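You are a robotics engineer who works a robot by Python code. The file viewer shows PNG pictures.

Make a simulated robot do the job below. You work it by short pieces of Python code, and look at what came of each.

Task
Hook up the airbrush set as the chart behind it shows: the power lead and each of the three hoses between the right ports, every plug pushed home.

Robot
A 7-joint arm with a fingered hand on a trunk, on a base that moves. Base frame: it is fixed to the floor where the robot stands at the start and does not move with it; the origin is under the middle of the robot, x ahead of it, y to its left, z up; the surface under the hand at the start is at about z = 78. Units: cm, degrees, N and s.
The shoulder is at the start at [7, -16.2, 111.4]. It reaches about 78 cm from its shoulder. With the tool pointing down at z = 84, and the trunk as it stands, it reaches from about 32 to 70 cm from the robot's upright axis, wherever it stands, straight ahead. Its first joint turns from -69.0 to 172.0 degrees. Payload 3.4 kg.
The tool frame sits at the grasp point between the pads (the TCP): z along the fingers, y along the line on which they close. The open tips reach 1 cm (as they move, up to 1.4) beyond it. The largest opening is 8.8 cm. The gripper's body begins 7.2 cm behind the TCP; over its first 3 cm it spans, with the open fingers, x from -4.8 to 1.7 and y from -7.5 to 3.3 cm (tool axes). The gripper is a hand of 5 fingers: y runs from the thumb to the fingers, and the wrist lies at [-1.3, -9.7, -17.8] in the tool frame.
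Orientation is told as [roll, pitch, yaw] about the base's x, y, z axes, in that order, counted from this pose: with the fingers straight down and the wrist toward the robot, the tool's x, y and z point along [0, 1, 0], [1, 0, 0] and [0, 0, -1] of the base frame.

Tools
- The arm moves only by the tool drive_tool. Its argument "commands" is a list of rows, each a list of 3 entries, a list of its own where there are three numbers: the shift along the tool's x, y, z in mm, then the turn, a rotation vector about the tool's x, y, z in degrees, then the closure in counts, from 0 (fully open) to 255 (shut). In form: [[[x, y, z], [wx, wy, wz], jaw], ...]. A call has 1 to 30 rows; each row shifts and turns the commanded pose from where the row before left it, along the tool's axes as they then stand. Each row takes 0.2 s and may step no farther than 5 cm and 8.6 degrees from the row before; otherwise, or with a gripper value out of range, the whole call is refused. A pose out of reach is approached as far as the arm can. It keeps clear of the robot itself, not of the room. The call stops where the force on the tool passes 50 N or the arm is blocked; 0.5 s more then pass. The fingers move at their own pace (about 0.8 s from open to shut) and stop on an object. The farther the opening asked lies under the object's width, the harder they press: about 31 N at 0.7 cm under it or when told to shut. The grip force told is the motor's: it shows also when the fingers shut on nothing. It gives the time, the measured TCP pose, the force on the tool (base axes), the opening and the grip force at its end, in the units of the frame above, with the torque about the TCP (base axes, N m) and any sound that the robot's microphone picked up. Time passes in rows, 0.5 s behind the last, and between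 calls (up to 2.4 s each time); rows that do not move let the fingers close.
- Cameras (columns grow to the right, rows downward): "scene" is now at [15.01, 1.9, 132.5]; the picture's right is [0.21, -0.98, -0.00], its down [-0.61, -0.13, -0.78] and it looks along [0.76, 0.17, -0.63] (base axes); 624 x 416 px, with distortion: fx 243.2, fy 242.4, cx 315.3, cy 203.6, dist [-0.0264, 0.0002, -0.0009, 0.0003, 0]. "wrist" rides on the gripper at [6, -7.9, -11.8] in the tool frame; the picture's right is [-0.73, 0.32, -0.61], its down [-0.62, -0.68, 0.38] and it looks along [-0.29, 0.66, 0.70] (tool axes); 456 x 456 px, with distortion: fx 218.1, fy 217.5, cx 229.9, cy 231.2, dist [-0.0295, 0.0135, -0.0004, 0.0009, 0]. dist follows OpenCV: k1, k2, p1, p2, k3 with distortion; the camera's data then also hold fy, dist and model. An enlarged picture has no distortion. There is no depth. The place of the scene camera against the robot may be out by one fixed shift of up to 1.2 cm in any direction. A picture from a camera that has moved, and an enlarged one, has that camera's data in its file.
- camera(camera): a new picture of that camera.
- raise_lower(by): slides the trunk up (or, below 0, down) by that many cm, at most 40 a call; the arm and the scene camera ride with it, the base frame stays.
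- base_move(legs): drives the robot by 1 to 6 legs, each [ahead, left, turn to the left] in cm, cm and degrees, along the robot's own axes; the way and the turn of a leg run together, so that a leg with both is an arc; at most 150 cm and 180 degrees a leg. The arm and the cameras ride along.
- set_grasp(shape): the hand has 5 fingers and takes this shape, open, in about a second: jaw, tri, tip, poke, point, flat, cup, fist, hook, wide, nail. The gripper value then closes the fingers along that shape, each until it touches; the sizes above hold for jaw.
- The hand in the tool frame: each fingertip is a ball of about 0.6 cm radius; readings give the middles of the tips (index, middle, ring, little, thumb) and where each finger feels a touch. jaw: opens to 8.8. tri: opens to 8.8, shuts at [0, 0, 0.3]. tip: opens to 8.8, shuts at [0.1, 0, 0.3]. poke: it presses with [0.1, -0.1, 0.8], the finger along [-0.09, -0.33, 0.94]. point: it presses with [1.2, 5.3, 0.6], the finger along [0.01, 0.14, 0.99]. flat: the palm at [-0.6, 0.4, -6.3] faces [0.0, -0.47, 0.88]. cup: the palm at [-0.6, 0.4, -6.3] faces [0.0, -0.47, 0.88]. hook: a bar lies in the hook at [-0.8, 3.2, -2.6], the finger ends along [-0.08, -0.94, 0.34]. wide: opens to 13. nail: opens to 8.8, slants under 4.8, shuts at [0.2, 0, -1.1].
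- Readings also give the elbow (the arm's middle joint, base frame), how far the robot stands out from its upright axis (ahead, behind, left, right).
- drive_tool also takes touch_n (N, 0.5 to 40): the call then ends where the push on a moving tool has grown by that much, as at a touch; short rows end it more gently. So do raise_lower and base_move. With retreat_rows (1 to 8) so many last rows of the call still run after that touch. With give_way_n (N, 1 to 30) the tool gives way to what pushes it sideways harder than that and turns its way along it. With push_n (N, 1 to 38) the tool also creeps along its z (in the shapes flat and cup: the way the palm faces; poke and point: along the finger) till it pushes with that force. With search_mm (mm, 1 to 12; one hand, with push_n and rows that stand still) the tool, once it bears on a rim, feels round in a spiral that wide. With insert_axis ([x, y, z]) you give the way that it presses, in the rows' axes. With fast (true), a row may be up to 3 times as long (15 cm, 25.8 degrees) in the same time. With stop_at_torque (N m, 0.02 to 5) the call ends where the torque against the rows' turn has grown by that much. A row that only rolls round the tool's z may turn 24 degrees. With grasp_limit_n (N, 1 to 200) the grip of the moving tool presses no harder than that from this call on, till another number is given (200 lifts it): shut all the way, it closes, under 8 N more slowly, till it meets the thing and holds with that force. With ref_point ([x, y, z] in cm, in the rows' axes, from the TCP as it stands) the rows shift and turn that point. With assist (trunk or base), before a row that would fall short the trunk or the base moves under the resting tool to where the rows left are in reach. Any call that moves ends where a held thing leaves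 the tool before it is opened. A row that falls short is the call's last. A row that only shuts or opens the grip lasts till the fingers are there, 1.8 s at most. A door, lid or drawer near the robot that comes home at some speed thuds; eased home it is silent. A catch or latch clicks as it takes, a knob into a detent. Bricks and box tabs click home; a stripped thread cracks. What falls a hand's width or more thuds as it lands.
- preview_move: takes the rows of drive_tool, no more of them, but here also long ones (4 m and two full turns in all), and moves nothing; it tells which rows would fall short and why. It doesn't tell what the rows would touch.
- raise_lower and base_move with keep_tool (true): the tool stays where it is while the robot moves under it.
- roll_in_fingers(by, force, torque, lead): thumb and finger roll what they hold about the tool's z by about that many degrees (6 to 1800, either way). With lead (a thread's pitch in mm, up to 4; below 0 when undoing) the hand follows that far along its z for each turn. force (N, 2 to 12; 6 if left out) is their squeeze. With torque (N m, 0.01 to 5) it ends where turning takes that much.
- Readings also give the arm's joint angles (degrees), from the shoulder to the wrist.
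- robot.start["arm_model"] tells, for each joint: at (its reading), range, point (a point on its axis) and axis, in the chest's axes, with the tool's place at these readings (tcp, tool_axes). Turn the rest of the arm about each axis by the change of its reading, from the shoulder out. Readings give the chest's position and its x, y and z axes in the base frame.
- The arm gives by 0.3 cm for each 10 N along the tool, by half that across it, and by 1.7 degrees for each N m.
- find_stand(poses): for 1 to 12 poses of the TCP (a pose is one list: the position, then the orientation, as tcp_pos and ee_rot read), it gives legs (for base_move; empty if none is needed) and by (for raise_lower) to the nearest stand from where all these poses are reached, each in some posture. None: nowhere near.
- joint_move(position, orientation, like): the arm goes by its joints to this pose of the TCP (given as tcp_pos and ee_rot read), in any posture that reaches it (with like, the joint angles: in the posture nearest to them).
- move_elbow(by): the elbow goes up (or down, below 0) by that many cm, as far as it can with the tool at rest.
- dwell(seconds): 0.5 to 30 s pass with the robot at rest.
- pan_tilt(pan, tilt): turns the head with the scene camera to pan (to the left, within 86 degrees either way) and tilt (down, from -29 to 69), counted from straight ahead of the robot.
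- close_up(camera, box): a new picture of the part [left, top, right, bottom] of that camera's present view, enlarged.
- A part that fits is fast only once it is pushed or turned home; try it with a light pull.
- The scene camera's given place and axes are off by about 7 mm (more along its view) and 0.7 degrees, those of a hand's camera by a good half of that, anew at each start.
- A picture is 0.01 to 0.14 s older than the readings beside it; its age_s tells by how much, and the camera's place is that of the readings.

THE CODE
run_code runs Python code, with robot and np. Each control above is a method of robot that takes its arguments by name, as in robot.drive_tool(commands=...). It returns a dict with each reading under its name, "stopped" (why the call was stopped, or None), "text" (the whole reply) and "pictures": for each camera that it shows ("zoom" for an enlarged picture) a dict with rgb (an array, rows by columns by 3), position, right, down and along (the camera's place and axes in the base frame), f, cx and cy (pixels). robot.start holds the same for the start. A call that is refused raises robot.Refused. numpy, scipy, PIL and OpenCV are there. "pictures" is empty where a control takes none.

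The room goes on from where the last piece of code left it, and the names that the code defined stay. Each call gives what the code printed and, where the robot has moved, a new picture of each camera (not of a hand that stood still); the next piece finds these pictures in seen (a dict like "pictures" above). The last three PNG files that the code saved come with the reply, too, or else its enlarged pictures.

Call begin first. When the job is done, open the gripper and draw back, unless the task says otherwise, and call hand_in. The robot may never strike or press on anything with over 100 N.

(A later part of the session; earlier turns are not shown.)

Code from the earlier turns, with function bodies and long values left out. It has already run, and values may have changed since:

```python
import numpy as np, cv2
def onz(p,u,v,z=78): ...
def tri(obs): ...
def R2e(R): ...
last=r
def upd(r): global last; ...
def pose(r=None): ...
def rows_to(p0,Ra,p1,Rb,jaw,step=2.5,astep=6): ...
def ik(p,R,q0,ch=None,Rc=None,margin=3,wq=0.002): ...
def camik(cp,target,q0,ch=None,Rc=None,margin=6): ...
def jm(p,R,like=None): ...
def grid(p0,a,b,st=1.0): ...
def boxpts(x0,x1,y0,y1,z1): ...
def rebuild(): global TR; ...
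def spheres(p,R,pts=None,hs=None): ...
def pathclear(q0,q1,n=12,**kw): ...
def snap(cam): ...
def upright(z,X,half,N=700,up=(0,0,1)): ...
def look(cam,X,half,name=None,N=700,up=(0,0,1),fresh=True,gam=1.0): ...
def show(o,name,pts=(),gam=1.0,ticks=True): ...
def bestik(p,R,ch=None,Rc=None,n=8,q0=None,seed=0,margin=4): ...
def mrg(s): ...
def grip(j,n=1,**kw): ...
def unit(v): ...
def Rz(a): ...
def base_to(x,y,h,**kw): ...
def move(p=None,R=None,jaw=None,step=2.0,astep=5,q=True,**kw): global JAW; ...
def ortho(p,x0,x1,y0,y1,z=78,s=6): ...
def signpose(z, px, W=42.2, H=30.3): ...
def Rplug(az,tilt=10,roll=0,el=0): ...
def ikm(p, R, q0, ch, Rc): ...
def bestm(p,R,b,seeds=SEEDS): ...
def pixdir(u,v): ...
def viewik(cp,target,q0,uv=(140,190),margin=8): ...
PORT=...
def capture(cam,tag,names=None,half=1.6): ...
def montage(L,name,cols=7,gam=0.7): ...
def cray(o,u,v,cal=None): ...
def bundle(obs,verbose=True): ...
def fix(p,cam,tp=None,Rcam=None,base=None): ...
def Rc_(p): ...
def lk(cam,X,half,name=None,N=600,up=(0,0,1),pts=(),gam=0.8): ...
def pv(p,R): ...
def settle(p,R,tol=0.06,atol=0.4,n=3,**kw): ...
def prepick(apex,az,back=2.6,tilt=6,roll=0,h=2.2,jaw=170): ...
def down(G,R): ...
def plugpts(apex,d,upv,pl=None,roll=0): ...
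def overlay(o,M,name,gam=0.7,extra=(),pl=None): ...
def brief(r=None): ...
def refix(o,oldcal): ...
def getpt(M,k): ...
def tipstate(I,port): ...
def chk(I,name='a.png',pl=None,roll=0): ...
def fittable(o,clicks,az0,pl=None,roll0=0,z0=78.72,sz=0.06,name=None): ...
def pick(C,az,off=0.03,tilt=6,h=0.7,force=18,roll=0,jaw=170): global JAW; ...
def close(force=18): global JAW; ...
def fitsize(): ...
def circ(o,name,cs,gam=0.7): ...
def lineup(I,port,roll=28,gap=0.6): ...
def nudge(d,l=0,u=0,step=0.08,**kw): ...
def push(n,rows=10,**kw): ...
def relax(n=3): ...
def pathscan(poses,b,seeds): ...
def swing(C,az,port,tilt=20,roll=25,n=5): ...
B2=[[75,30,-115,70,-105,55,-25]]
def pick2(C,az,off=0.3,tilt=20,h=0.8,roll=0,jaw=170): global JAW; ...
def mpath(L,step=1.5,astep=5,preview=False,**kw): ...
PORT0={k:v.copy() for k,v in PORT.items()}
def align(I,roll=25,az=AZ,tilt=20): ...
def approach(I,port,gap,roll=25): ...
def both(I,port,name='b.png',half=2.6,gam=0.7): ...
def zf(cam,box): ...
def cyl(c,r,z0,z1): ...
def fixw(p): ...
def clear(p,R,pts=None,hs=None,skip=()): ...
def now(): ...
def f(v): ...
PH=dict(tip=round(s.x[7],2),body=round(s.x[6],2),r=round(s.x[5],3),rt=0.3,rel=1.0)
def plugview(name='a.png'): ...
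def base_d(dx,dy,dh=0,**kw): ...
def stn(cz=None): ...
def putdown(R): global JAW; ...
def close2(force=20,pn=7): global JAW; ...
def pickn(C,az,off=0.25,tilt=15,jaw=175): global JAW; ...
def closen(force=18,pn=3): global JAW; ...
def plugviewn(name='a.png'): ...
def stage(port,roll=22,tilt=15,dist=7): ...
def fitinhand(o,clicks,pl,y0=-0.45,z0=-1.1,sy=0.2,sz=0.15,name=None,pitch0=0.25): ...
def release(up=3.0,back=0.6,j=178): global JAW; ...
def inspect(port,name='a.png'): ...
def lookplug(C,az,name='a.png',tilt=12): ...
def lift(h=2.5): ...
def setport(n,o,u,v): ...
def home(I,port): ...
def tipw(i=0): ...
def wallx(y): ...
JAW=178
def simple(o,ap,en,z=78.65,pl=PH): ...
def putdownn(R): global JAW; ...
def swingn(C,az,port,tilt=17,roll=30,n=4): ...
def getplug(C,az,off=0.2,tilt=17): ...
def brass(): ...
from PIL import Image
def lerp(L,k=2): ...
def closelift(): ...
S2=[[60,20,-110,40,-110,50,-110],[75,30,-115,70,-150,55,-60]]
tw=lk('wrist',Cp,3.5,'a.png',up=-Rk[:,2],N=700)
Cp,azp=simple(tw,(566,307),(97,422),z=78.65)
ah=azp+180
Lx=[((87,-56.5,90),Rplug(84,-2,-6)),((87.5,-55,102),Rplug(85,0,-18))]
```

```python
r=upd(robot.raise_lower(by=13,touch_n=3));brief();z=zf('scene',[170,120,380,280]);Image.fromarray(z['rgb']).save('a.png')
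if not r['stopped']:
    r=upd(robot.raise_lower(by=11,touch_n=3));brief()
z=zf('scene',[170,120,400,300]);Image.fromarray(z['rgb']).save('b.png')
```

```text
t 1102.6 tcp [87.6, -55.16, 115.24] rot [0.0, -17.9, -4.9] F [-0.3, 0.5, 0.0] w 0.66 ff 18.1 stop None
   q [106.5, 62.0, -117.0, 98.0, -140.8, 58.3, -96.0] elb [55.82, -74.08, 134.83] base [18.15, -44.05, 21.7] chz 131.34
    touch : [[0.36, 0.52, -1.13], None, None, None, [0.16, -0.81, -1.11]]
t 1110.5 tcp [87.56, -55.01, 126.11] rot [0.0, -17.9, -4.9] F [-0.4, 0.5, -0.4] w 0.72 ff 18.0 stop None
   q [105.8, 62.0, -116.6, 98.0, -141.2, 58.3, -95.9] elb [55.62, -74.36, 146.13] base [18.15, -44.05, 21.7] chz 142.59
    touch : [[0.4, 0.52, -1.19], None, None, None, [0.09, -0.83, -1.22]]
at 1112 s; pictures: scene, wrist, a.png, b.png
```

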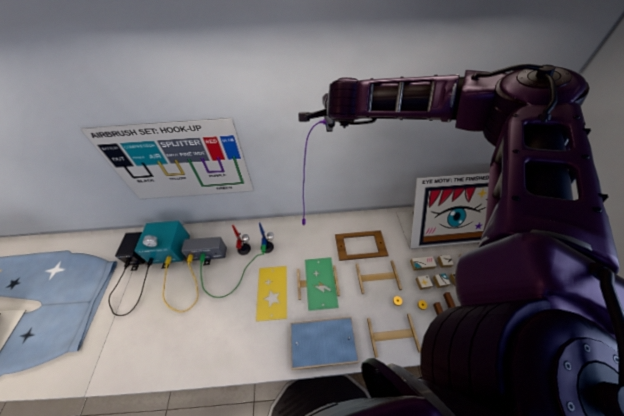

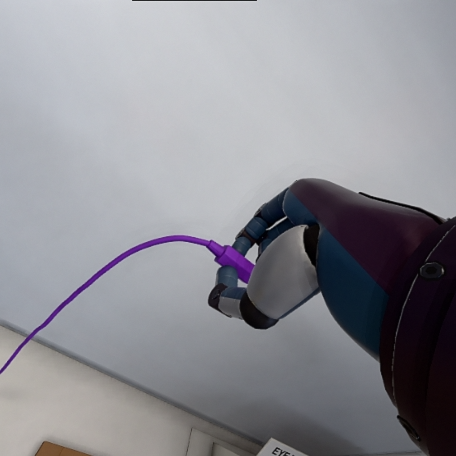

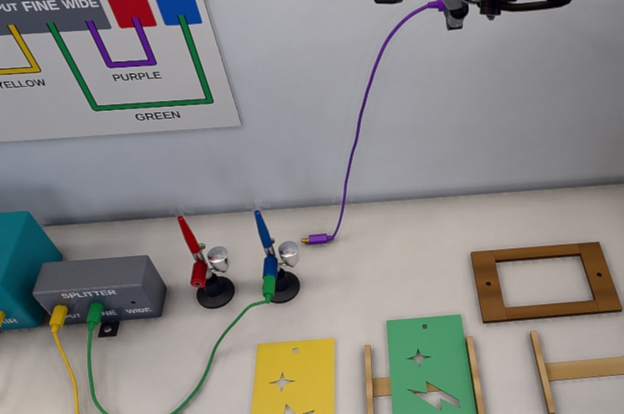

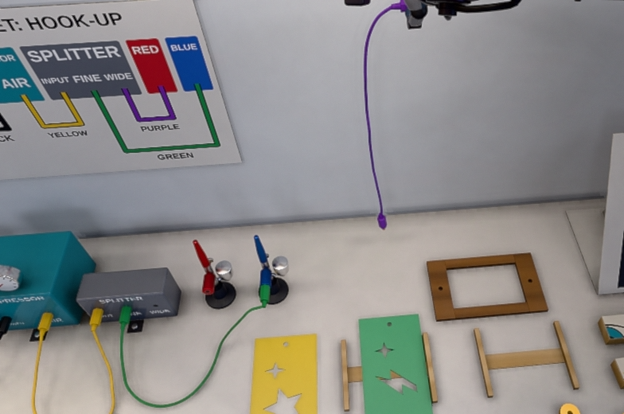

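```python
Lx=[((80,-53,126),Rplug(90,6,-18))]
mpath(Lx,preview=True)
print(pathscan(lerp([pose()]+Lx,2),stn(),[last['joint angles']]))
for b in [(-8,-5,21.7,120),(-8,5,21.7,120),(-4,-10,21.7,125),(-8,-10,21.7,125),(-10,-15,21.7,120)]:
    Lk=[(np.array([52,-8,100]),Rplug(90,6,-18)),(np.array([52,-16,88]),Rplug(90,0,-6)),(np.array([52,-22,77.6]),Rplug(90,-4,0))]
    r_=pathscan(lerp(Lk,1),b,S2);print(b,None if r_ is None else (r_[0],[list(map(int,q)) for q in r_[1]]))
```

```text
every row is in reach

(18, [array([ 105.,   61., -116.,   96., -141.,   57.,  -96.]), array([ 105.,   66., -116.,  107., -144.,   59.,  -93.]), array([ 105.,   71., -114.,  117., -146.,   59.,  -91.])])
(-8, -5, 21.7, 120) (11, [[101, 61, -117, 119, -153, 66, -77], [76, 66, -103, 105, -151, 56, -91], [58, 63, -97, 87, -152, 43, -98]])
(-8, 5, 21.7, 120) (12, [[61, 80, -72, 120, -152, 58, -99], [31, 77, -53, 102, -147, 47, -113], [42, 71, -79, 80, -145, 31, -115]])
(-4, -10, 21.7, 125) (1, [[95, 49, -122, 121, -160, 76, -61], [76, 56, -116, 108, -161, 61, -72], [61, 54, -112, 88, -163, 47, -76]])
(-8, -10, 21.7, 125) (6, [[94, 49, -120, 112, -158, 68, -66], [78, 54, -115, 98, -157, 55, -77], [63, 50, -112, 77, -157, 41, -82]])
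(-10, -15, 21.7, 120) (15, [[105, 38, -124, 106, -146, 66, -66], [88, 46, -118, 96, -146, 58, -79], [72, 46, -115, 81, -147, 47, -86]])
at 1115 s; pictures: scene, wrist
```

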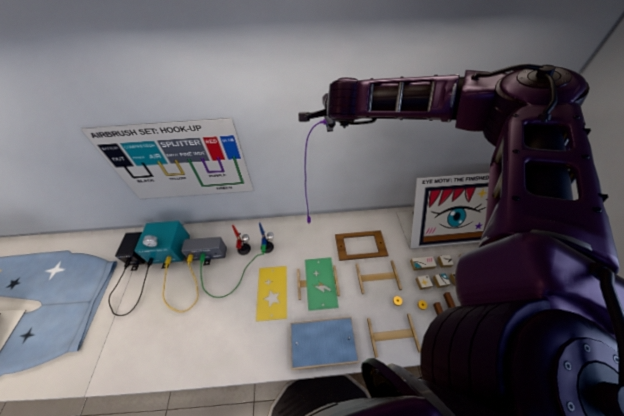

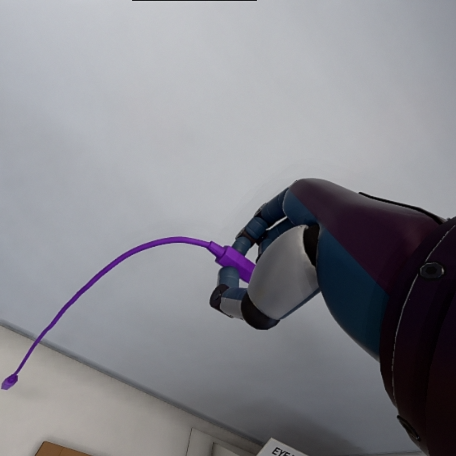

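```python
mpath(Lx,step=0.8,astep=2,touch_n=3)
base_to(1,-41,21.7,touch_n=4)
z=zf('scene',[170,120,400,330]);Image.fromarray(z['rgb']).save('a.png')
if not last['stopped']:
    base_to(-9.5,12,21.7,touch_n=4)
upd(robot.dwell(seconds=2))
z=zf('scene',[200,120,480,330]);Image.fromarray(z['rgb']).save('b.png')
```

```text
t 1121.9 tcp [79.93, -53.07, 126.11] rot [6.0, -18.0, 0.2] F [-1.0, 0.3, -0.3] w 0.61 ff 17.7 stop None
   q [105.9, 72.3, -114.7, 118.3, -146.3, 60.2, -91.1] elb [52.49, -78.3, 144.7] base [18.15, -44.05, 21.7] chz 142.65
    touch : [[0.3, 0.5, -1.1], None, None, None, [0.21, -0.74, -1.12]]
t 1126.7 tcp [63.12, -50.22, 126.15] rot [5.9, -18.0, 0.0] F [-0.4, 0.3, -0.6] w 0.62 ff 17.5 stop None
   q [105.9, 72.3, -114.7, 118.2, -146.2, 60.2, -91.1] elb [35.55, -75.6, 144.77] base [1.55, -41.21, 21.7] chz 142.64
    touch : [[0.32, 0.48, -1.07], None, None, None, [0.21, -0.82, -1.12]]
t 1139.5 tcp [51.96, 2.76, 126.14] rot [6.0, -18.0, -0.5] F [0.1, 0.5, -0.5] w 0.66 ff 17.8 stop None
   q [105.9, 72.3, -114.7, 118.2, -146.2, 60.2, -91.1] elb [24.18, -22.58, 144.69] base [-9.56, 12.23, 21.5] chz 142.68
    touch : [[0.34, 0.53, -1.06], None, None, None, [0.26, -0.87, -1.09]]
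at 1142 s; pictures: scene, wrist, a.png, b.png
```

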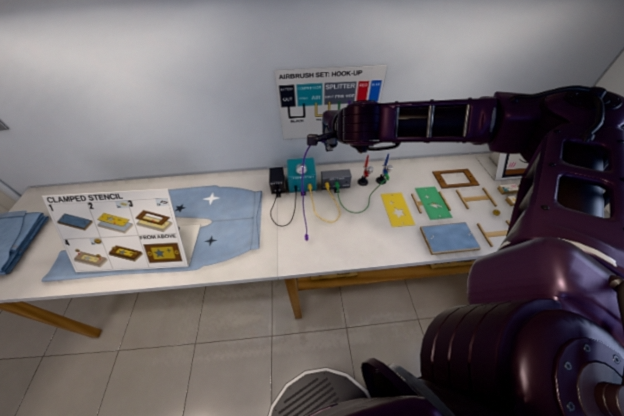

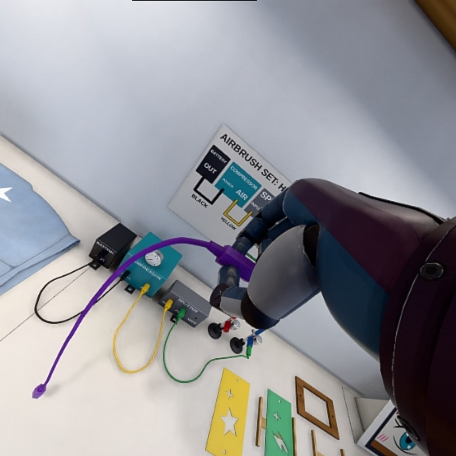

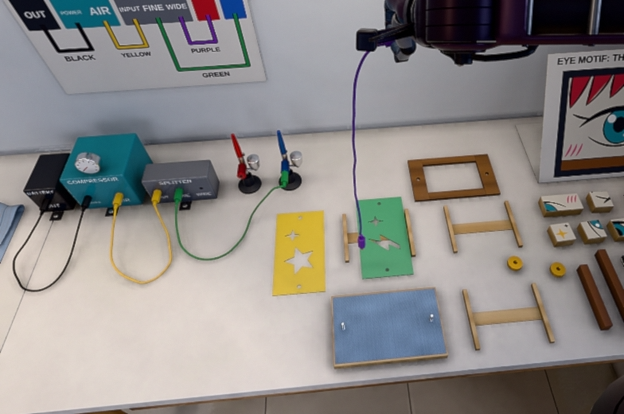

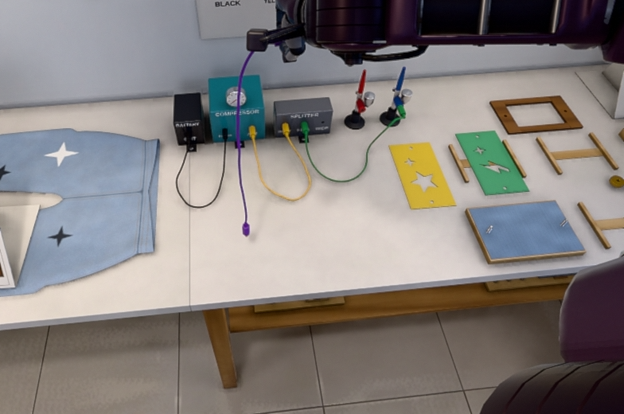

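```python
w=fixw(seen['wrist']) 
print(tri([(z,246,230),(w,38,391)]))
print([onz(z,u,v,78) for u,v in [(100,319),(300,297),(500,276),(200,207),(290,199),(345,181)]])
```

```text
(array([51.51,  9.02, 84.84]), [0.08, 0.08])
[array([41.34, 37.61, 78.  ]), array([39.51,  0.6 , 78.  ]), array([ 37.39, -38.3 ,  78.  ]), array([63.09, 17.67, 78.  ]), array([61.93, -1.93, 78.  ]), array([ 64.73, -15.09,  78.  ])]
at 1142 s; pictures: none, as the robot has not moved
```

```python
upd(robot.raise_lower(by=-7,touch_n=4))
p,R=pose();move(p+[-0.5,-5,-3],step=0.8,q=False,touch_n=4)
upd(robot.raise_lower(by=-7,touch_n=4))
p,R=pose();move(p+[-0.5,-6,-2],step=0.8,q=False,touch_n=4)
upd(robot.raise_lower(by=-7,touch_n=4));brief()
Lx=[((50,-16,91),Rplug(88,0,-8)),((49.5,-23,81),Rplug(86,-4,0)),((49.5,-23,77.6),Rplug(86,-4,0))]
mpath(Lx,preview=True)
z=zf('scene',[200,120,480,330]);Image.fromarray(z['rgb']).save('b.png')
```

```text
t 1164.6 tcp [51.06, -8.27, 100.34] rot [6.0, -18.0, -0.4] F [0.0, -0.4, -0.3] w 0.68 ff 18.0 stop None
   q [98.4, 89.0, -114.8, 114.2, -151.5, 42.6, -99.9] elb [17.3, -27.53, 121.28] base [-9.55, 12.22, 21.5] chz 121.9
    touch : [[0.27, 0.52, -1.2], None, None, None, [0.3, -0.76, -1.09]]
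every row is in reach
at 1165 s; pictures: scene, wrist, b.png
```

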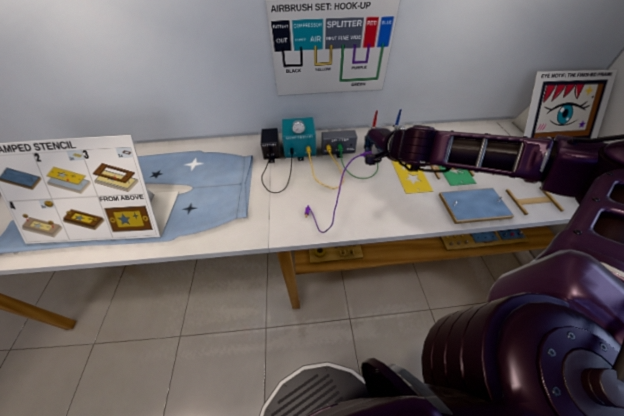

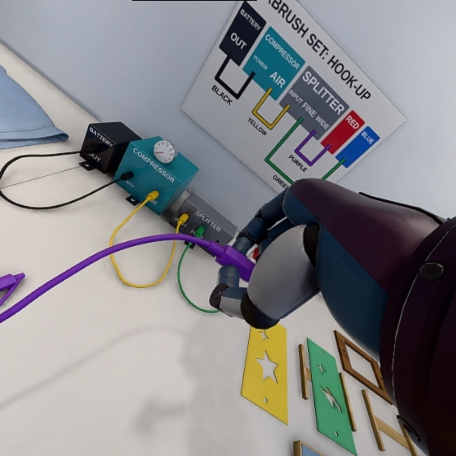

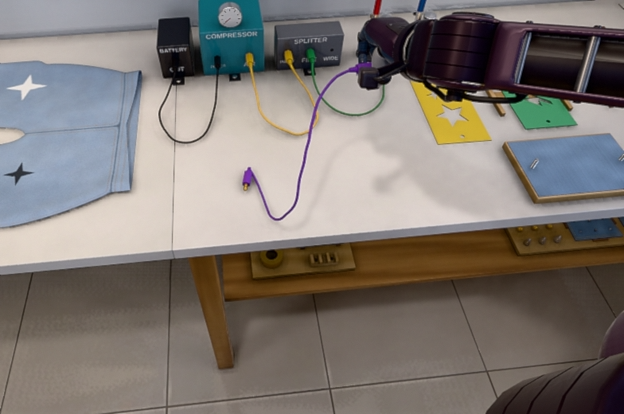

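```python
Lx=[((53,-16,92),Rplug(88,0,-8)),((53,-21,84),Rplug(88,-4,0)),((53,-21,79.5),Rplug(88,-4,0))]
mpath(Lx,step=1.0,astep=3,touch_n=4)
z=zf('scene',[250,140,460,280]);Image.fromarray(z['rgb']).save('b.png')
```

```text
t 1175.3 tcp [53.07, -20.96, 79.41] rot [-4.2, -0.1, -1.9] F [0.0, -0.4, 0.9] w 0.67 ff 17.9 stop None
   q [72.5, 69.0, -122.5, 65.6, -129.8, 14.0, -114.4] elb [24.69, -21.92, 115.93] base [-9.55, 12.22, 21.5] chz 121.16
    touch : [[0.3, 0.54, -1.02], None, None, None, [0.2, -0.84, -1.2]]
at 1175 s; pictures: scene, wrist, b.png
```

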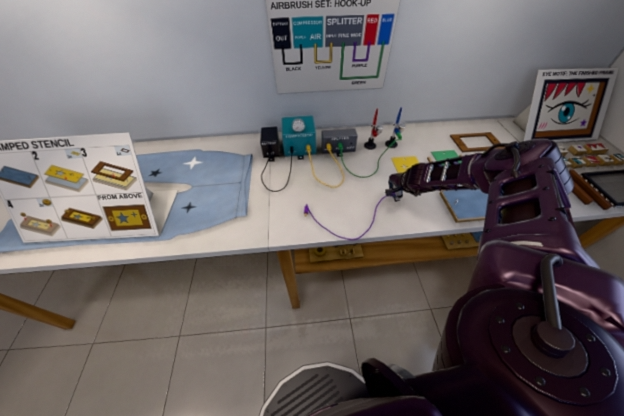

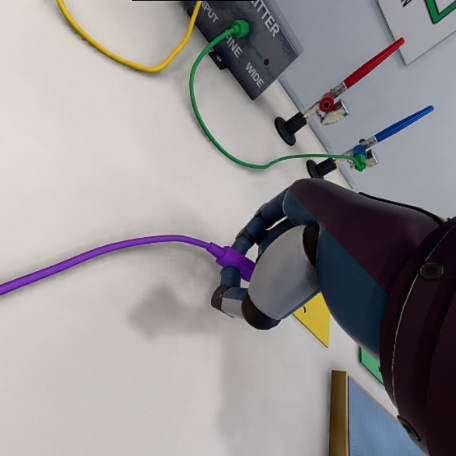

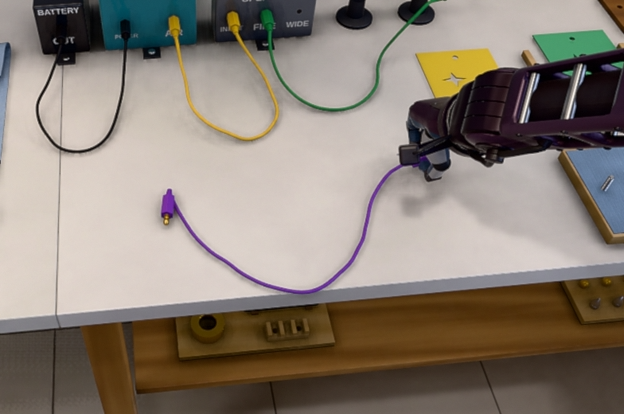

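```python
Rk=Rplug(98,-4,0)
move((55,-20.5,79),Rk,step=0.6,astep=3,q=False,touch_n=4)
putdownn(Rk)
tw=lk('wrist',[55,-20.5,78.65],4,'a.png',up=(1,0,0),N=700);brief()
```

```text
err [0.03 0.11 0.65] 0.3 stopped in row 16: the force on the tool changed by as much as was asked; the commanded pose now lies on the row's line, as far along as the tool got
down at [ 54.95 -20.39  77.65] True
   err [-0.11 -0.12 -0.8 ] 0.9 None
t 1185.3 tcp [54.9, -20.7, 80.77] rot [-3.8, -0.5, 8.4] F [0.9, 0.6, -1.0] w 2.9 ff 0.1 stop None
   q [84.1, 61.7, -147.6, 57.3, -160.7, -4.2, -76.8] elb [26.99, -19.01, 117.47] base [-9.55, 12.22, 21.5] chz 121.65
    out of reach, approached as far as the arm can : row 7 (row 7: joint 3, 5 at its end (1 is at the shoulder); short by 0.8 cm and 1.0 degrees)
at 1185 s; pictures: scene, wrist, a.png
```

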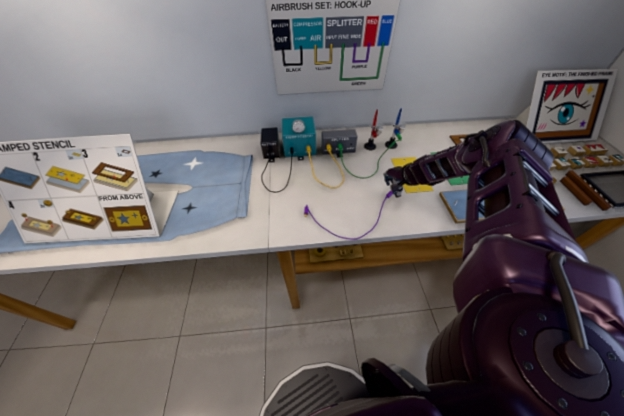

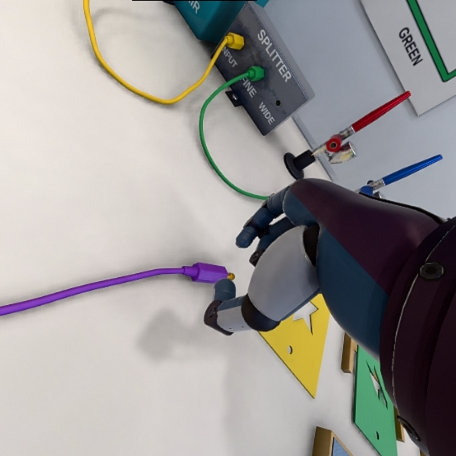

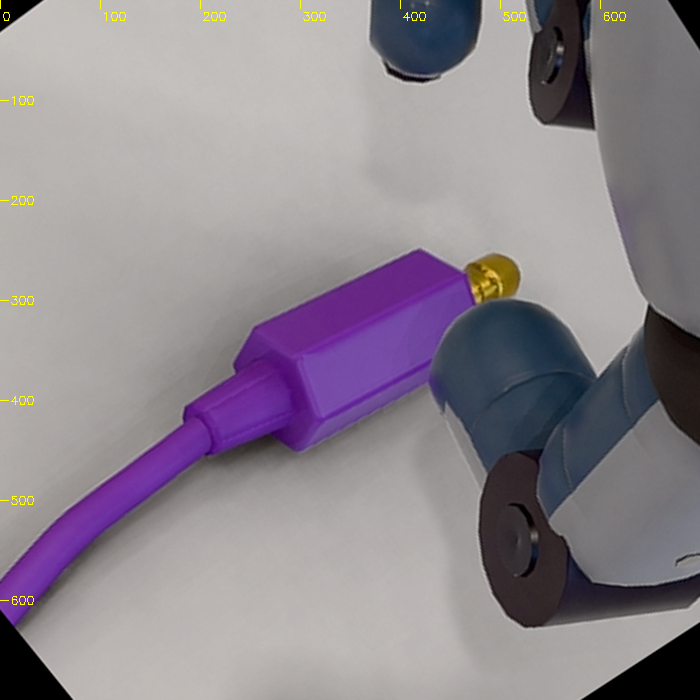

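```python
C,az=simple(tw,(512,270),(200,433))
upd(robot.raise_lower(by=14));brief()
n='WIDE'
L=swingn(C,az,n,tilt=16,roll=32)
for b in [(17,-4,25.7,134),(17,-9,25.7,134),(14,-6,25.7,134),(17,-4,25.7,138)]:
    r_=pathscan(L,b,B2);print(b,None if r_ is None else (r_[0],[list(map(int,q)) for q in r_[1]]))
for roll in (22,27,32):
    P,Ri=stage(n,roll,20,1.5);print(roll,clear(P,Ri))
```

```text
[ 55.03 -20.63  78.65] -51.294153062219216 4.934918362626151
t 1187.5 tcp [55.04, -20.79, 94.52] rot [-3.8, -0.4, 8.4] F [-0.5, -0.2, 0.1] w 2.9 ff 0.1 stop None
   q [84.1, 61.8, -147.2, 57.2, -165.1, -4.2, -72.7] elb [27.02, -18.95, 131.55] base [-9.55, 12.22, 21.5] chz 135.31
(17, -4, 25.7, 134) (10, [[54, 37, -124, 73, -98, 69, 41], [60, 42, -127, 84, -98, 71, 45], [61, 43, -124, 86, -114, 68, 39], [60, 46, -118, 84, -126, 60, 25], [56, 48, -108, 74, -125, 45, 0], [56, 41, -106, 54, -110, 41, -20]])
(17, -9, 25.7, 134) (9, [[55, 30, -126, 70, -93, 70, 42], [62, 34, -128, 81, -93, 72, 47], [63, 35, -126, 83, -109, 69, 41], [62, 39, -120, 81, -122, 62, 28], [59, 40, -112, 71, -123, 47, 4], [58, 34, -107, 51, -110, 44, -17]])
(14, -6, 25.7, 134) (9, [[55, 33, -124, 64, -93, 70, 34], [62, 37, -127, 77, -93, 72, 40], [63, 39, -124, 78, -109, 68, 33], [61, 41, -118, 75, -120, 59, 19], [59, 41, -112, 63, -116, 42, -7], [55, 32, -101, 36, -101, 43, -34]])
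(17, -4, 25.7, 138) (12, [[47, 31, -121, 59, -97, 66, 34], [53, 37, -124, 73, -98, 69, 40], [54, 39, -121, 75, -114, 65, 35], [53, 41, -116, 73, -126, 55, 23], [51, 41, -108, 62, -123, 39, -3], [49, 32, -99, 36, -105, 38, -32]])
22 {'comp': 9.9, 'spl': 0.5, 'red': 3.9, 'blue': 11.8, 'table': 1.8}
27 {'comp': 10.0, 'spl': 0.5, 'red': 3.7, 'blue': 11.5, 'table': 1.7}
32 {'comp': 10.1, 'spl': 0.6, 'red': 3.5, 'blue': 11.2, 'table': 1.6}
at 1188 s; pictures: scene, wrist
```

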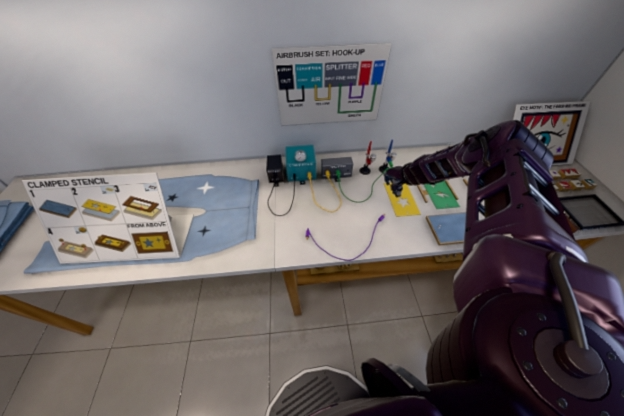

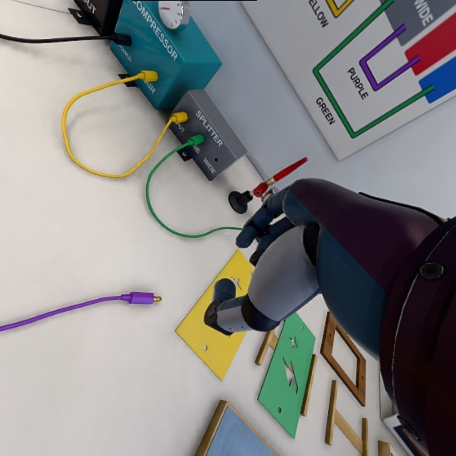

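```python
bx,by,bh,cz=stn()
Pw=np.array([bx,by,0])+Rz(bh-25.7)@np.array([53-16.5,-18+4,0])+[0,0,89]
Rw=Rplug(az+bh-25.7,12,6)
o_=bestm(Pw,Rw,stn(),B2);print(Pw,o_)
print(pathclear(np.array(last['joint angles']),o_[0][1]))
```

```text
[25.83 -4.42 89.  ] [(9, array([  70.,   50., -128.,  106., -102.,   72.,   54.]))]
{'table': 6.7}
at 1188 s; pictures: none, as the robot has not moved
```

```python
jm(Pw+[0,0,2.5],Rw,like=o_[0][1])
base_to(16.5,-4,25.7)
upd(robot.raise_lower(by=135-last['chest position'][2]))
tw=lookplug(C,az,'a.png');brief()
```

```text
t 1190.5 tcp [25.76, -4.45, 91.56] rot [12.2, 6.1, -145.4] F [-0.2, -0.7, 0.5] w 2.9 ff 0.2 stop None
   q [73.6, 52.2, -128.2, 110.7, -102.0, 74.9, 55.9] elb [29.35, -14.24, 128.03] base [-9.55, 12.22, 21.5] chz 135.51
t 1193.5 tcp [52.89, -18.08, 91.57] rot [11.9, 6.0, -141.2] F [-0.4, 0.1, 0.6] w 2.9 ff 0.1 stop None
   q [73.6, 52.2, -128.2, 110.5, -101.8, 74.8, 55.5] elb [57.07, -28.15, 127.99] base [16.44, -3.91, 25.2] chz 135.53
t 1199.0 tcp [52.81, -18.03, 81.42] rot [11.9, 0.2, -141.4] F [-0.05, 0.0, 0.4] w 2.9 ff 0.0 stop None
   q [59.3, 39.3, -126.1, 84.2, -96.1, 69.4, 44.4] elb [56.15, -22.51, 120.71] base [16.44, -3.91, 25.2] chz 134.96
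at 1199 s; pictures: scene, wrist, a.png
```

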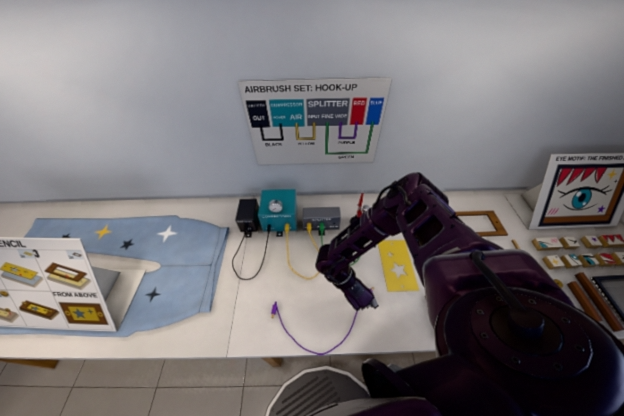

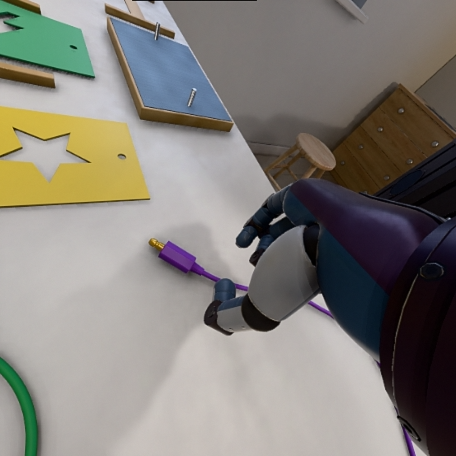

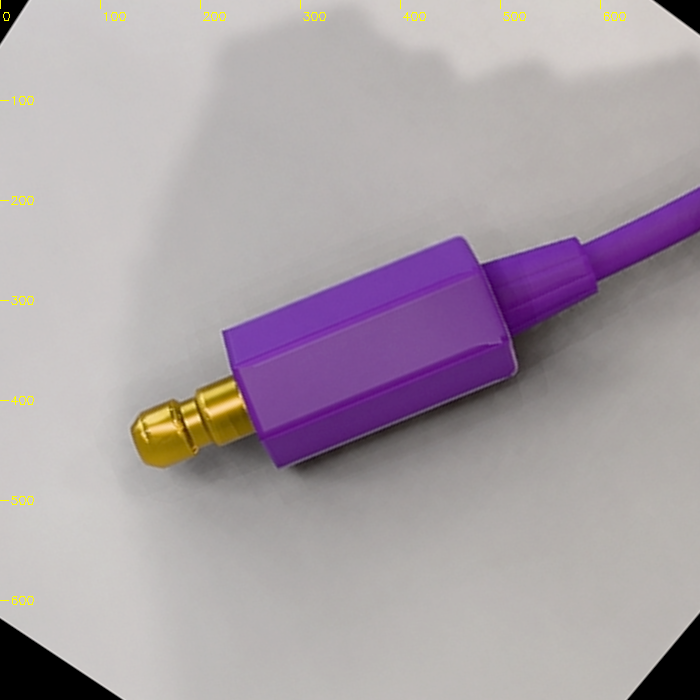

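```python
clicks={'f2':(222,331),'f1':(230,371),'f0':(256,440),'f5':(281,469),'b2':(462,235),'b1':(476,271),'b0':(506,341),'b5':(519,372),'apex':(133,446)}
C,az=fittable(tw,clicks,az,pl=PH,roll0=30,z0=78.65)
G,R=pickn(C,az,off=0.33,tilt=16,jaw=183)
o=plugviewn('a.png');brief()
```

```text
centre [ 55.   -20.44  78.62] az,el,roll [-52.9   -2.09  29.41] res 1.2
   err [ 0.09 -0.06  0.65] 0.3 stopped in row 19: the force on the tool changed by as much as was asked; the commanded pose now lies on the row's line, as far along as the tool got
down [ 55.03 -20.69  77.57] err (along,left,up) [0.34 0.07 0.04] [0.22, 0.21, 0.48] None
t 1206.3 tcp [55.03, -20.69, 77.57] rot [16.2, -0.4, -143.2] F [0.22, 0.21, 0.48] w 2.49 ff 0.0 stop None
   q [53.1, 34.8, -125.4, 68.1, -94.3, 67.7, 38.7] elb [54.75, -20.89, 117.59] base [16.44, -3.91, 25.2] chz 134.95
at 1207 s; pictures: scene, wrist, a.png
```

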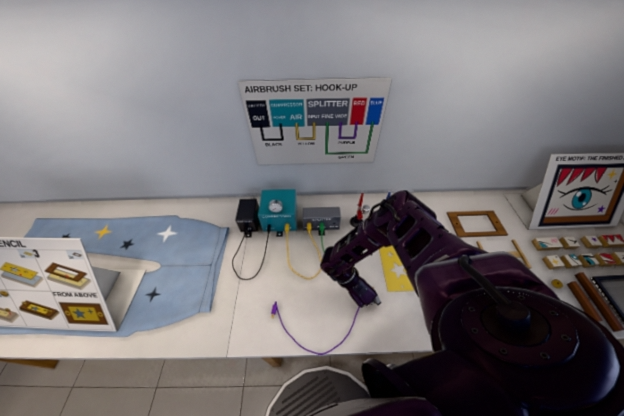

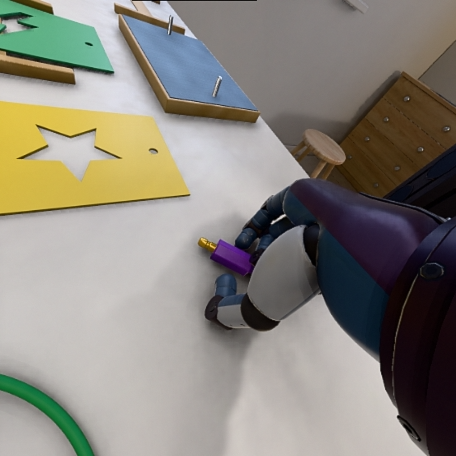

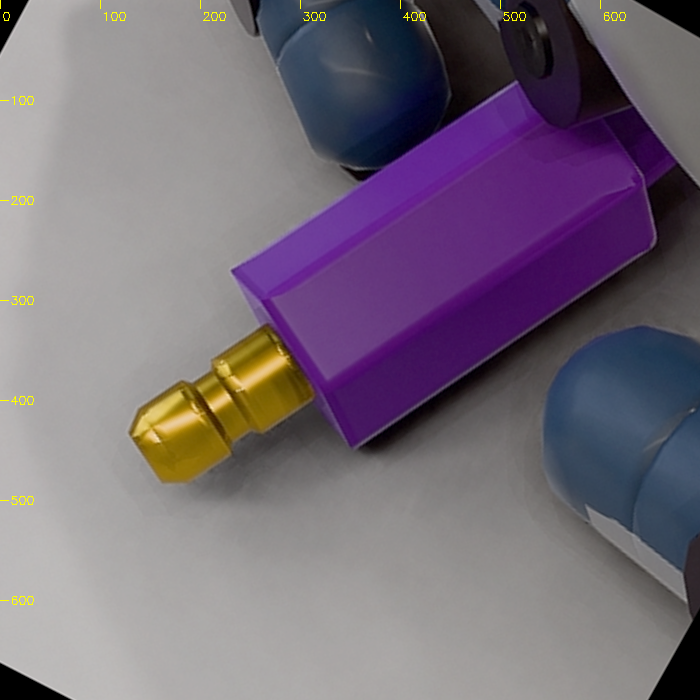

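```python
def reseat(back,left=0):
    p,R=pose();d=Rz(az)@np.array([1.,0,0]);l=Rz(az)@np.array([0,1.,0])
    rows=[[list(map(float,R.T@(np.array([0,0,0.6])-d*back+l*left)*10/3)),[0,0,0],JAW]]*3
    upd(robot.drive_tool(commands=rows));upd(robot.dwell(seconds=0.5))
    upd(robot.drive_tool(commands=[[list(map(float,R.T@np.array([0,0,-0.8]))),[0,0,0],JAW]]*15,touch_n=2.5));upd(robot.dwell(seconds=0.5))
    p,_=pose();print(Rz(-az)@(p-G),last.get('touch'),last['mean force'])
    return plugviewn('a.png')
o=reseat(0.28,-0.12)
```

```text
[-0.16  0.   -0.02] [[-0.24, 1.51, -0.55], None, None, None, [-0.21, -2.03, -0.48]] [0.18, -0.5, 0.59]
at 1211 s; pictures: scene, wrist, a.png
```

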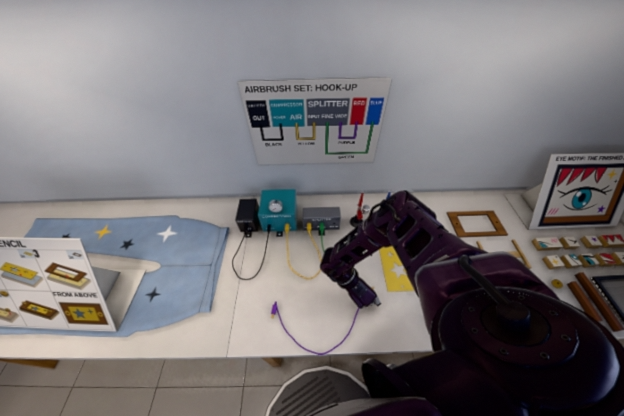

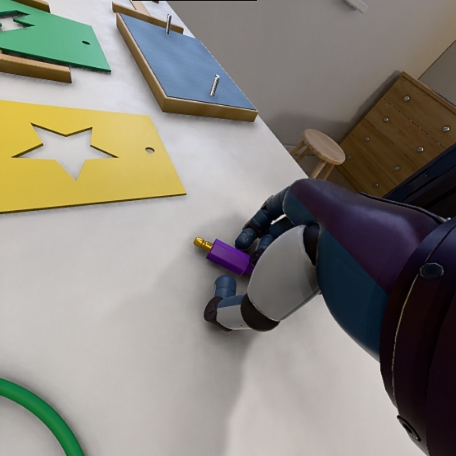

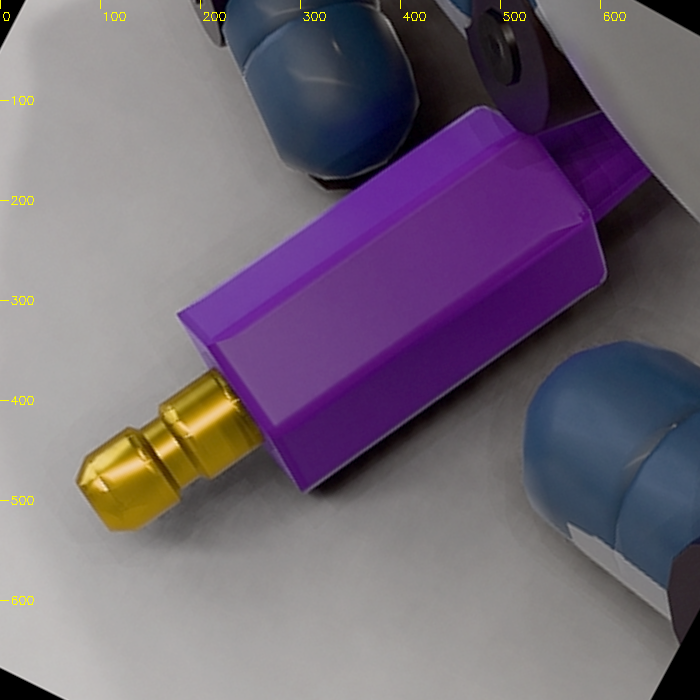

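```python
closelift()
```

```text
[54.76, -20.44, 77.54] 1.3 5.9 [0.3, 0.22, 2.29] [[0.34, 0.49, -1.24], None, None, None, [0.09, -1.08, -0.95]]
[54.74, -20.42, 77.56] 0.85 8.2 [0.45, 0.49, 1.5] [[0.23, 0.79, -1.13], [-0.76, -0.12, -4.86], [-2.1, -0.45, -5.41], [-3.08, -0.5, -5.75], [0.18, -1.25, -1.18]] [[0.36, 0.54, -1.16], None, None, None, [0.22, -0.95, -0.93]]
ok False [[0.23, 0.79, -1.13], [-0.76, -0.12, -4.86], [-2.1, -0.45, -5.41], [-3.08, -0.5, -5.75], [0.18, -1.25, -1.18]]
at 1215 s; pictures: scene, wrist, a.png
```

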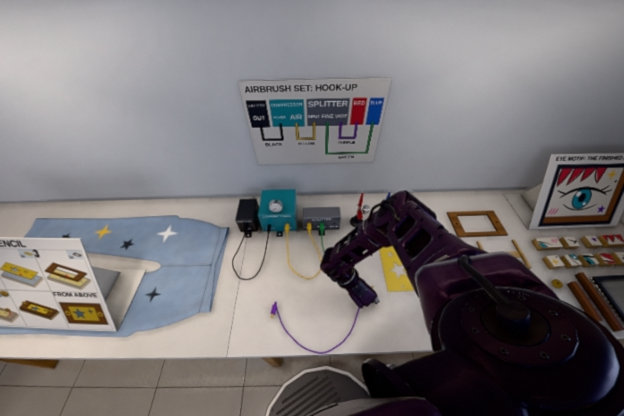

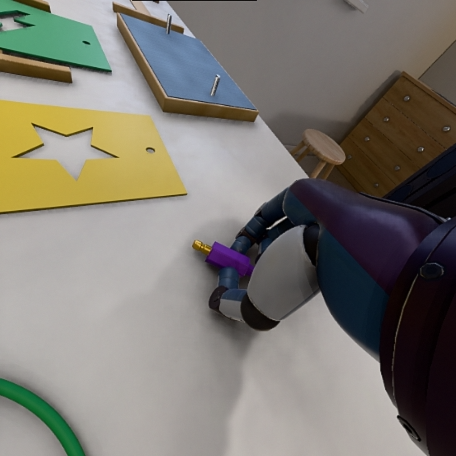

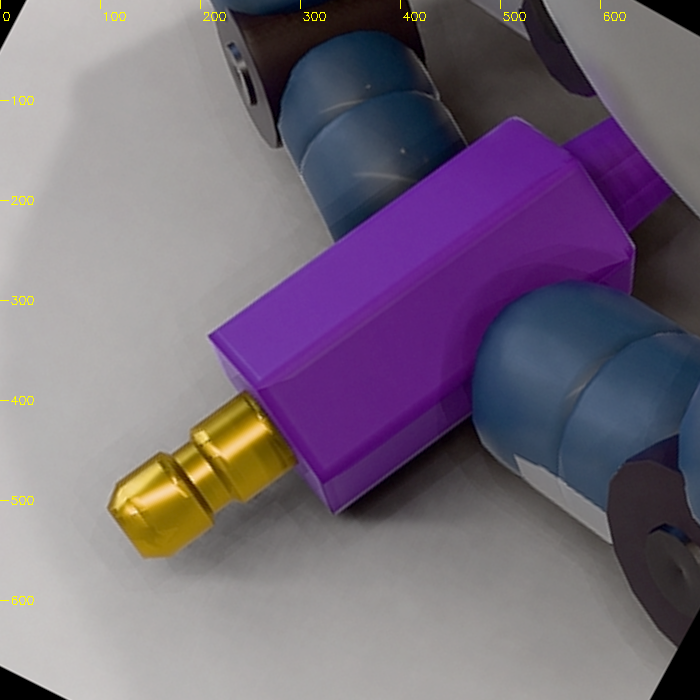

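```python
ok=lift(2.0)
t=[x for x in last.get('touch',[]) if x]
if ok and last['grip_width']>0.6:
    mpath([((59,-19,81.0),Rplug(-35,16,8)),((65,-15,81.6),Rplug(-15,16,20))],step=1,astep=3,touch_n=4)
    if last['grip_width']>0.5 and not last['stopped']:
        mpath([stage(n,32,16)],step=1,astep=3,touch_n=4)
upd(robot.dwell(seconds=0.6))
hw=plugviewn('a.png');pv_=lk('wrist',PORT[n],1.6,'b.png',N=400,pts=[PORT[n]]);print(last.get('touch'),last['grip_width'],last['finger_force'],PORT[n])
```

```text
0.81 8.9 [[0.23, 0.45, -1.22], None, None, None, [0.22, -0.93, -1.02]]
t 1221.8 tcp [65.27, -15.02, 81.6] rot [16.0, 20.2, -105.0] F [-0.2, -0.4, -0.1] w 0.82 ff 8.3 stop None
   q [61.3, 44.3, -123.5, 84.6, -127.4, 58.0, 26.0] elb [56.12, -24.51, 122.08] base [16.44, -3.91, 25.2] chz 134.97
    touch : [[0.33, 0.49, -1.15], None, None, None, [0.23, -0.95, -1.13]]
t 1226.2 tcp [72.17, -12.16, 81.48] rot [16.1, 31.9, -93.8] F [0.3, 0.2, -0.4] w 0.82 ff 8.4 stop None
   q [61.4, 43.7, -120.6, 70.6, -121.0, 39.1, 3.7] elb [56.33, -24.39, 122.09] base [16.44, -3.91, 25.2] chz 134.97
    touch : [[0.31, 0.48, -1.06], None, None, None, [0.27, -0.89, -1.13]]
[[0.3, 0.47, -1.26], None, None, None, [0.18, -0.85, -1.15]] 0.82 8.3 [ 79.23 -13.03  82.68]
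at 1227 s; pictures: scene, wrist, a.png, b.png
```

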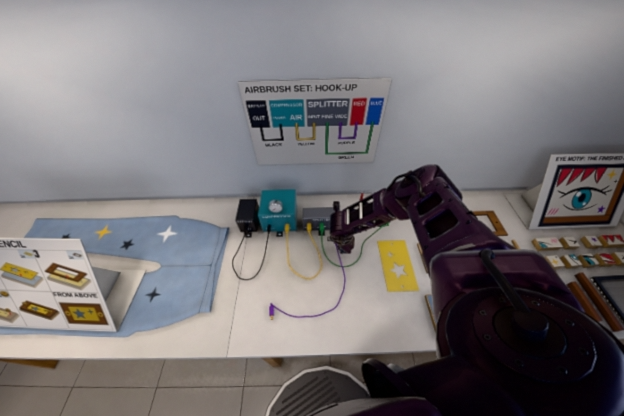

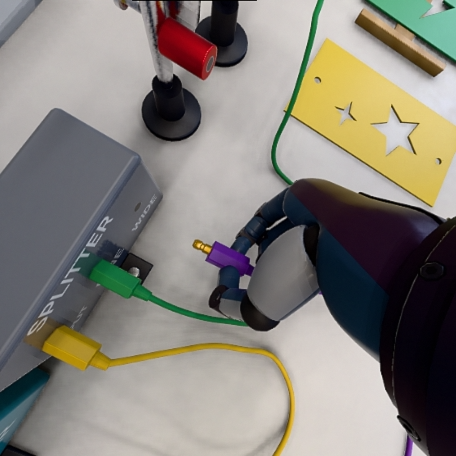

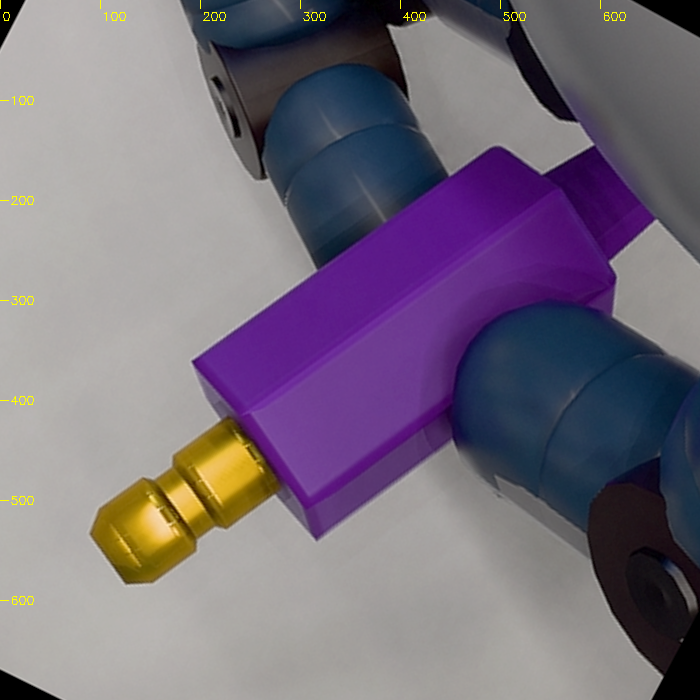

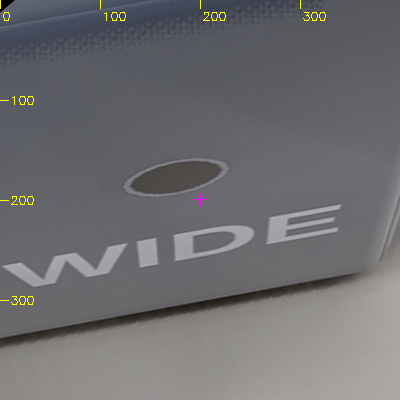

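```python
clicks={'f2':(191,362),'f1':(241,415),'f0':(305,505),'f5':(317,542),'b2':(497,144),'b1':(556,184),'b0':(615,272),'apex':(106,558)}
I=fitinhand(hw,clicks,PH,y0=-0.22,z0=-1.12,name='a.png');print(I)
PORT0[n][2]=82.63
setport(n,pv_,176,177);print(PORT[n])
approach(I,n,1.0,32);o=both(I,n);brief()
```

```text
F [ 1.95 -0.52 -0.46] grip from front 1.78 yaw,pitch [-4.34 15.79] roll 17.6 c [-0.39 -0.94] res 1.7
{'F': array([ 1.95, -0.52, -0.46]), 'd': array([ 0.96, -0.07,  0.27]), 'apex': array([ 3.16, -0.62, -0.12])}
[0.24 0.15 0.  ]
[ 79.48 -12.9   82.63]
tip depth,left,up [-1.1   0.03  0.08] F [0.01 0.26 0.05] w 0.82 touch [[0.3, 0.47, -1.16], [0.32, -0.9, -1.1]]
t 1229.8 tcp [75.35, -12.42, 81.67] rot [13.2, 32.1, -98.5] F [0.03, 0.26, 0.05] w 0.82 ff 7.8 stop None
   q [60.7, 40.3, -117.7, 58.3, -105.3, 39.2, -11.4] elb [56.85, -22.69, 121.48] base [16.44, -3.91, 25.2] chz 134.97
    touch : [[0.3, 0.47, -1.16], None, None, None, [0.32, -0.9, -1.1]]
at 1230 s; pictures: scene, wrist, a.png, b.png
```

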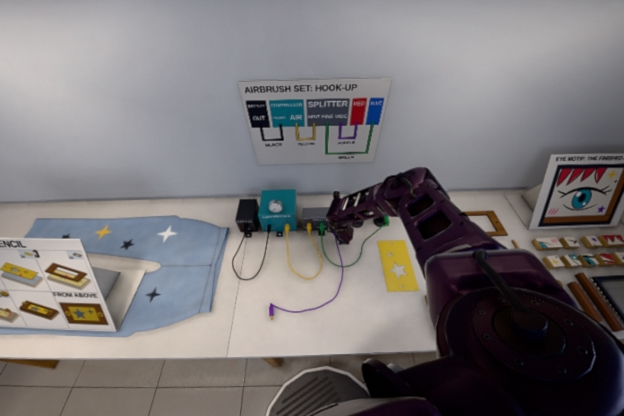

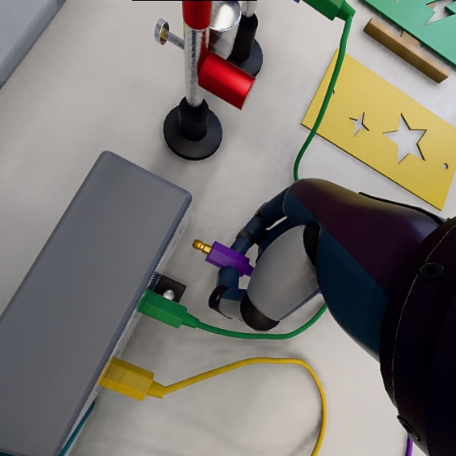

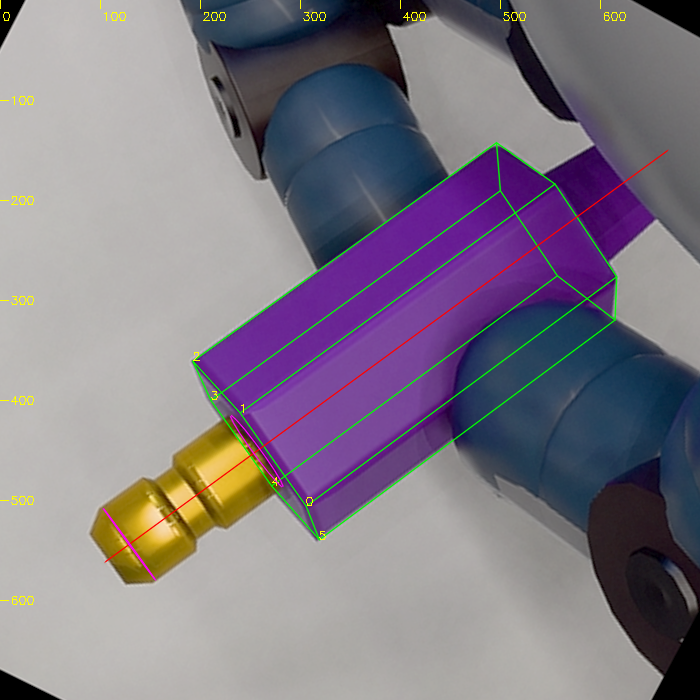

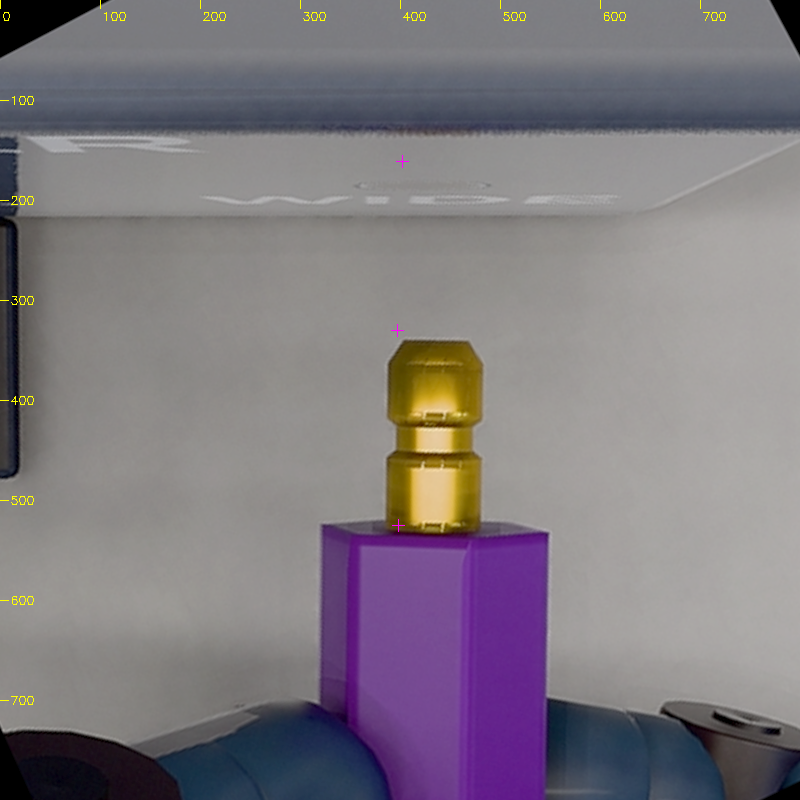

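```python
nudge(0.55,0.085,-0.08,step=0.2);tipstate(I,n);o=both(I,n,'b.png')
im=o['rgb'].astype(float)[150:450,250:600];g=im.mean(2)
lo,hi=np.percentile(g[50:110],[2,99.5]);Image.fromarray(np.clip((im-lo+10)/(hi-lo+20)*255,0,255).astype(np.uint8)).resize((1050,900),Image.BICUBIC).save('a.png')
```

```text
tip depth,left,up [-0.74 -0.06 -0.07] F [ 0.11 -0.   -0.5 ] w 0.82 touch [[0.26, 0.49, -1.13], [0.27, -0.88, -1.1]]
at 1231 s; pictures: scene, wrist, b.png, a.png
```

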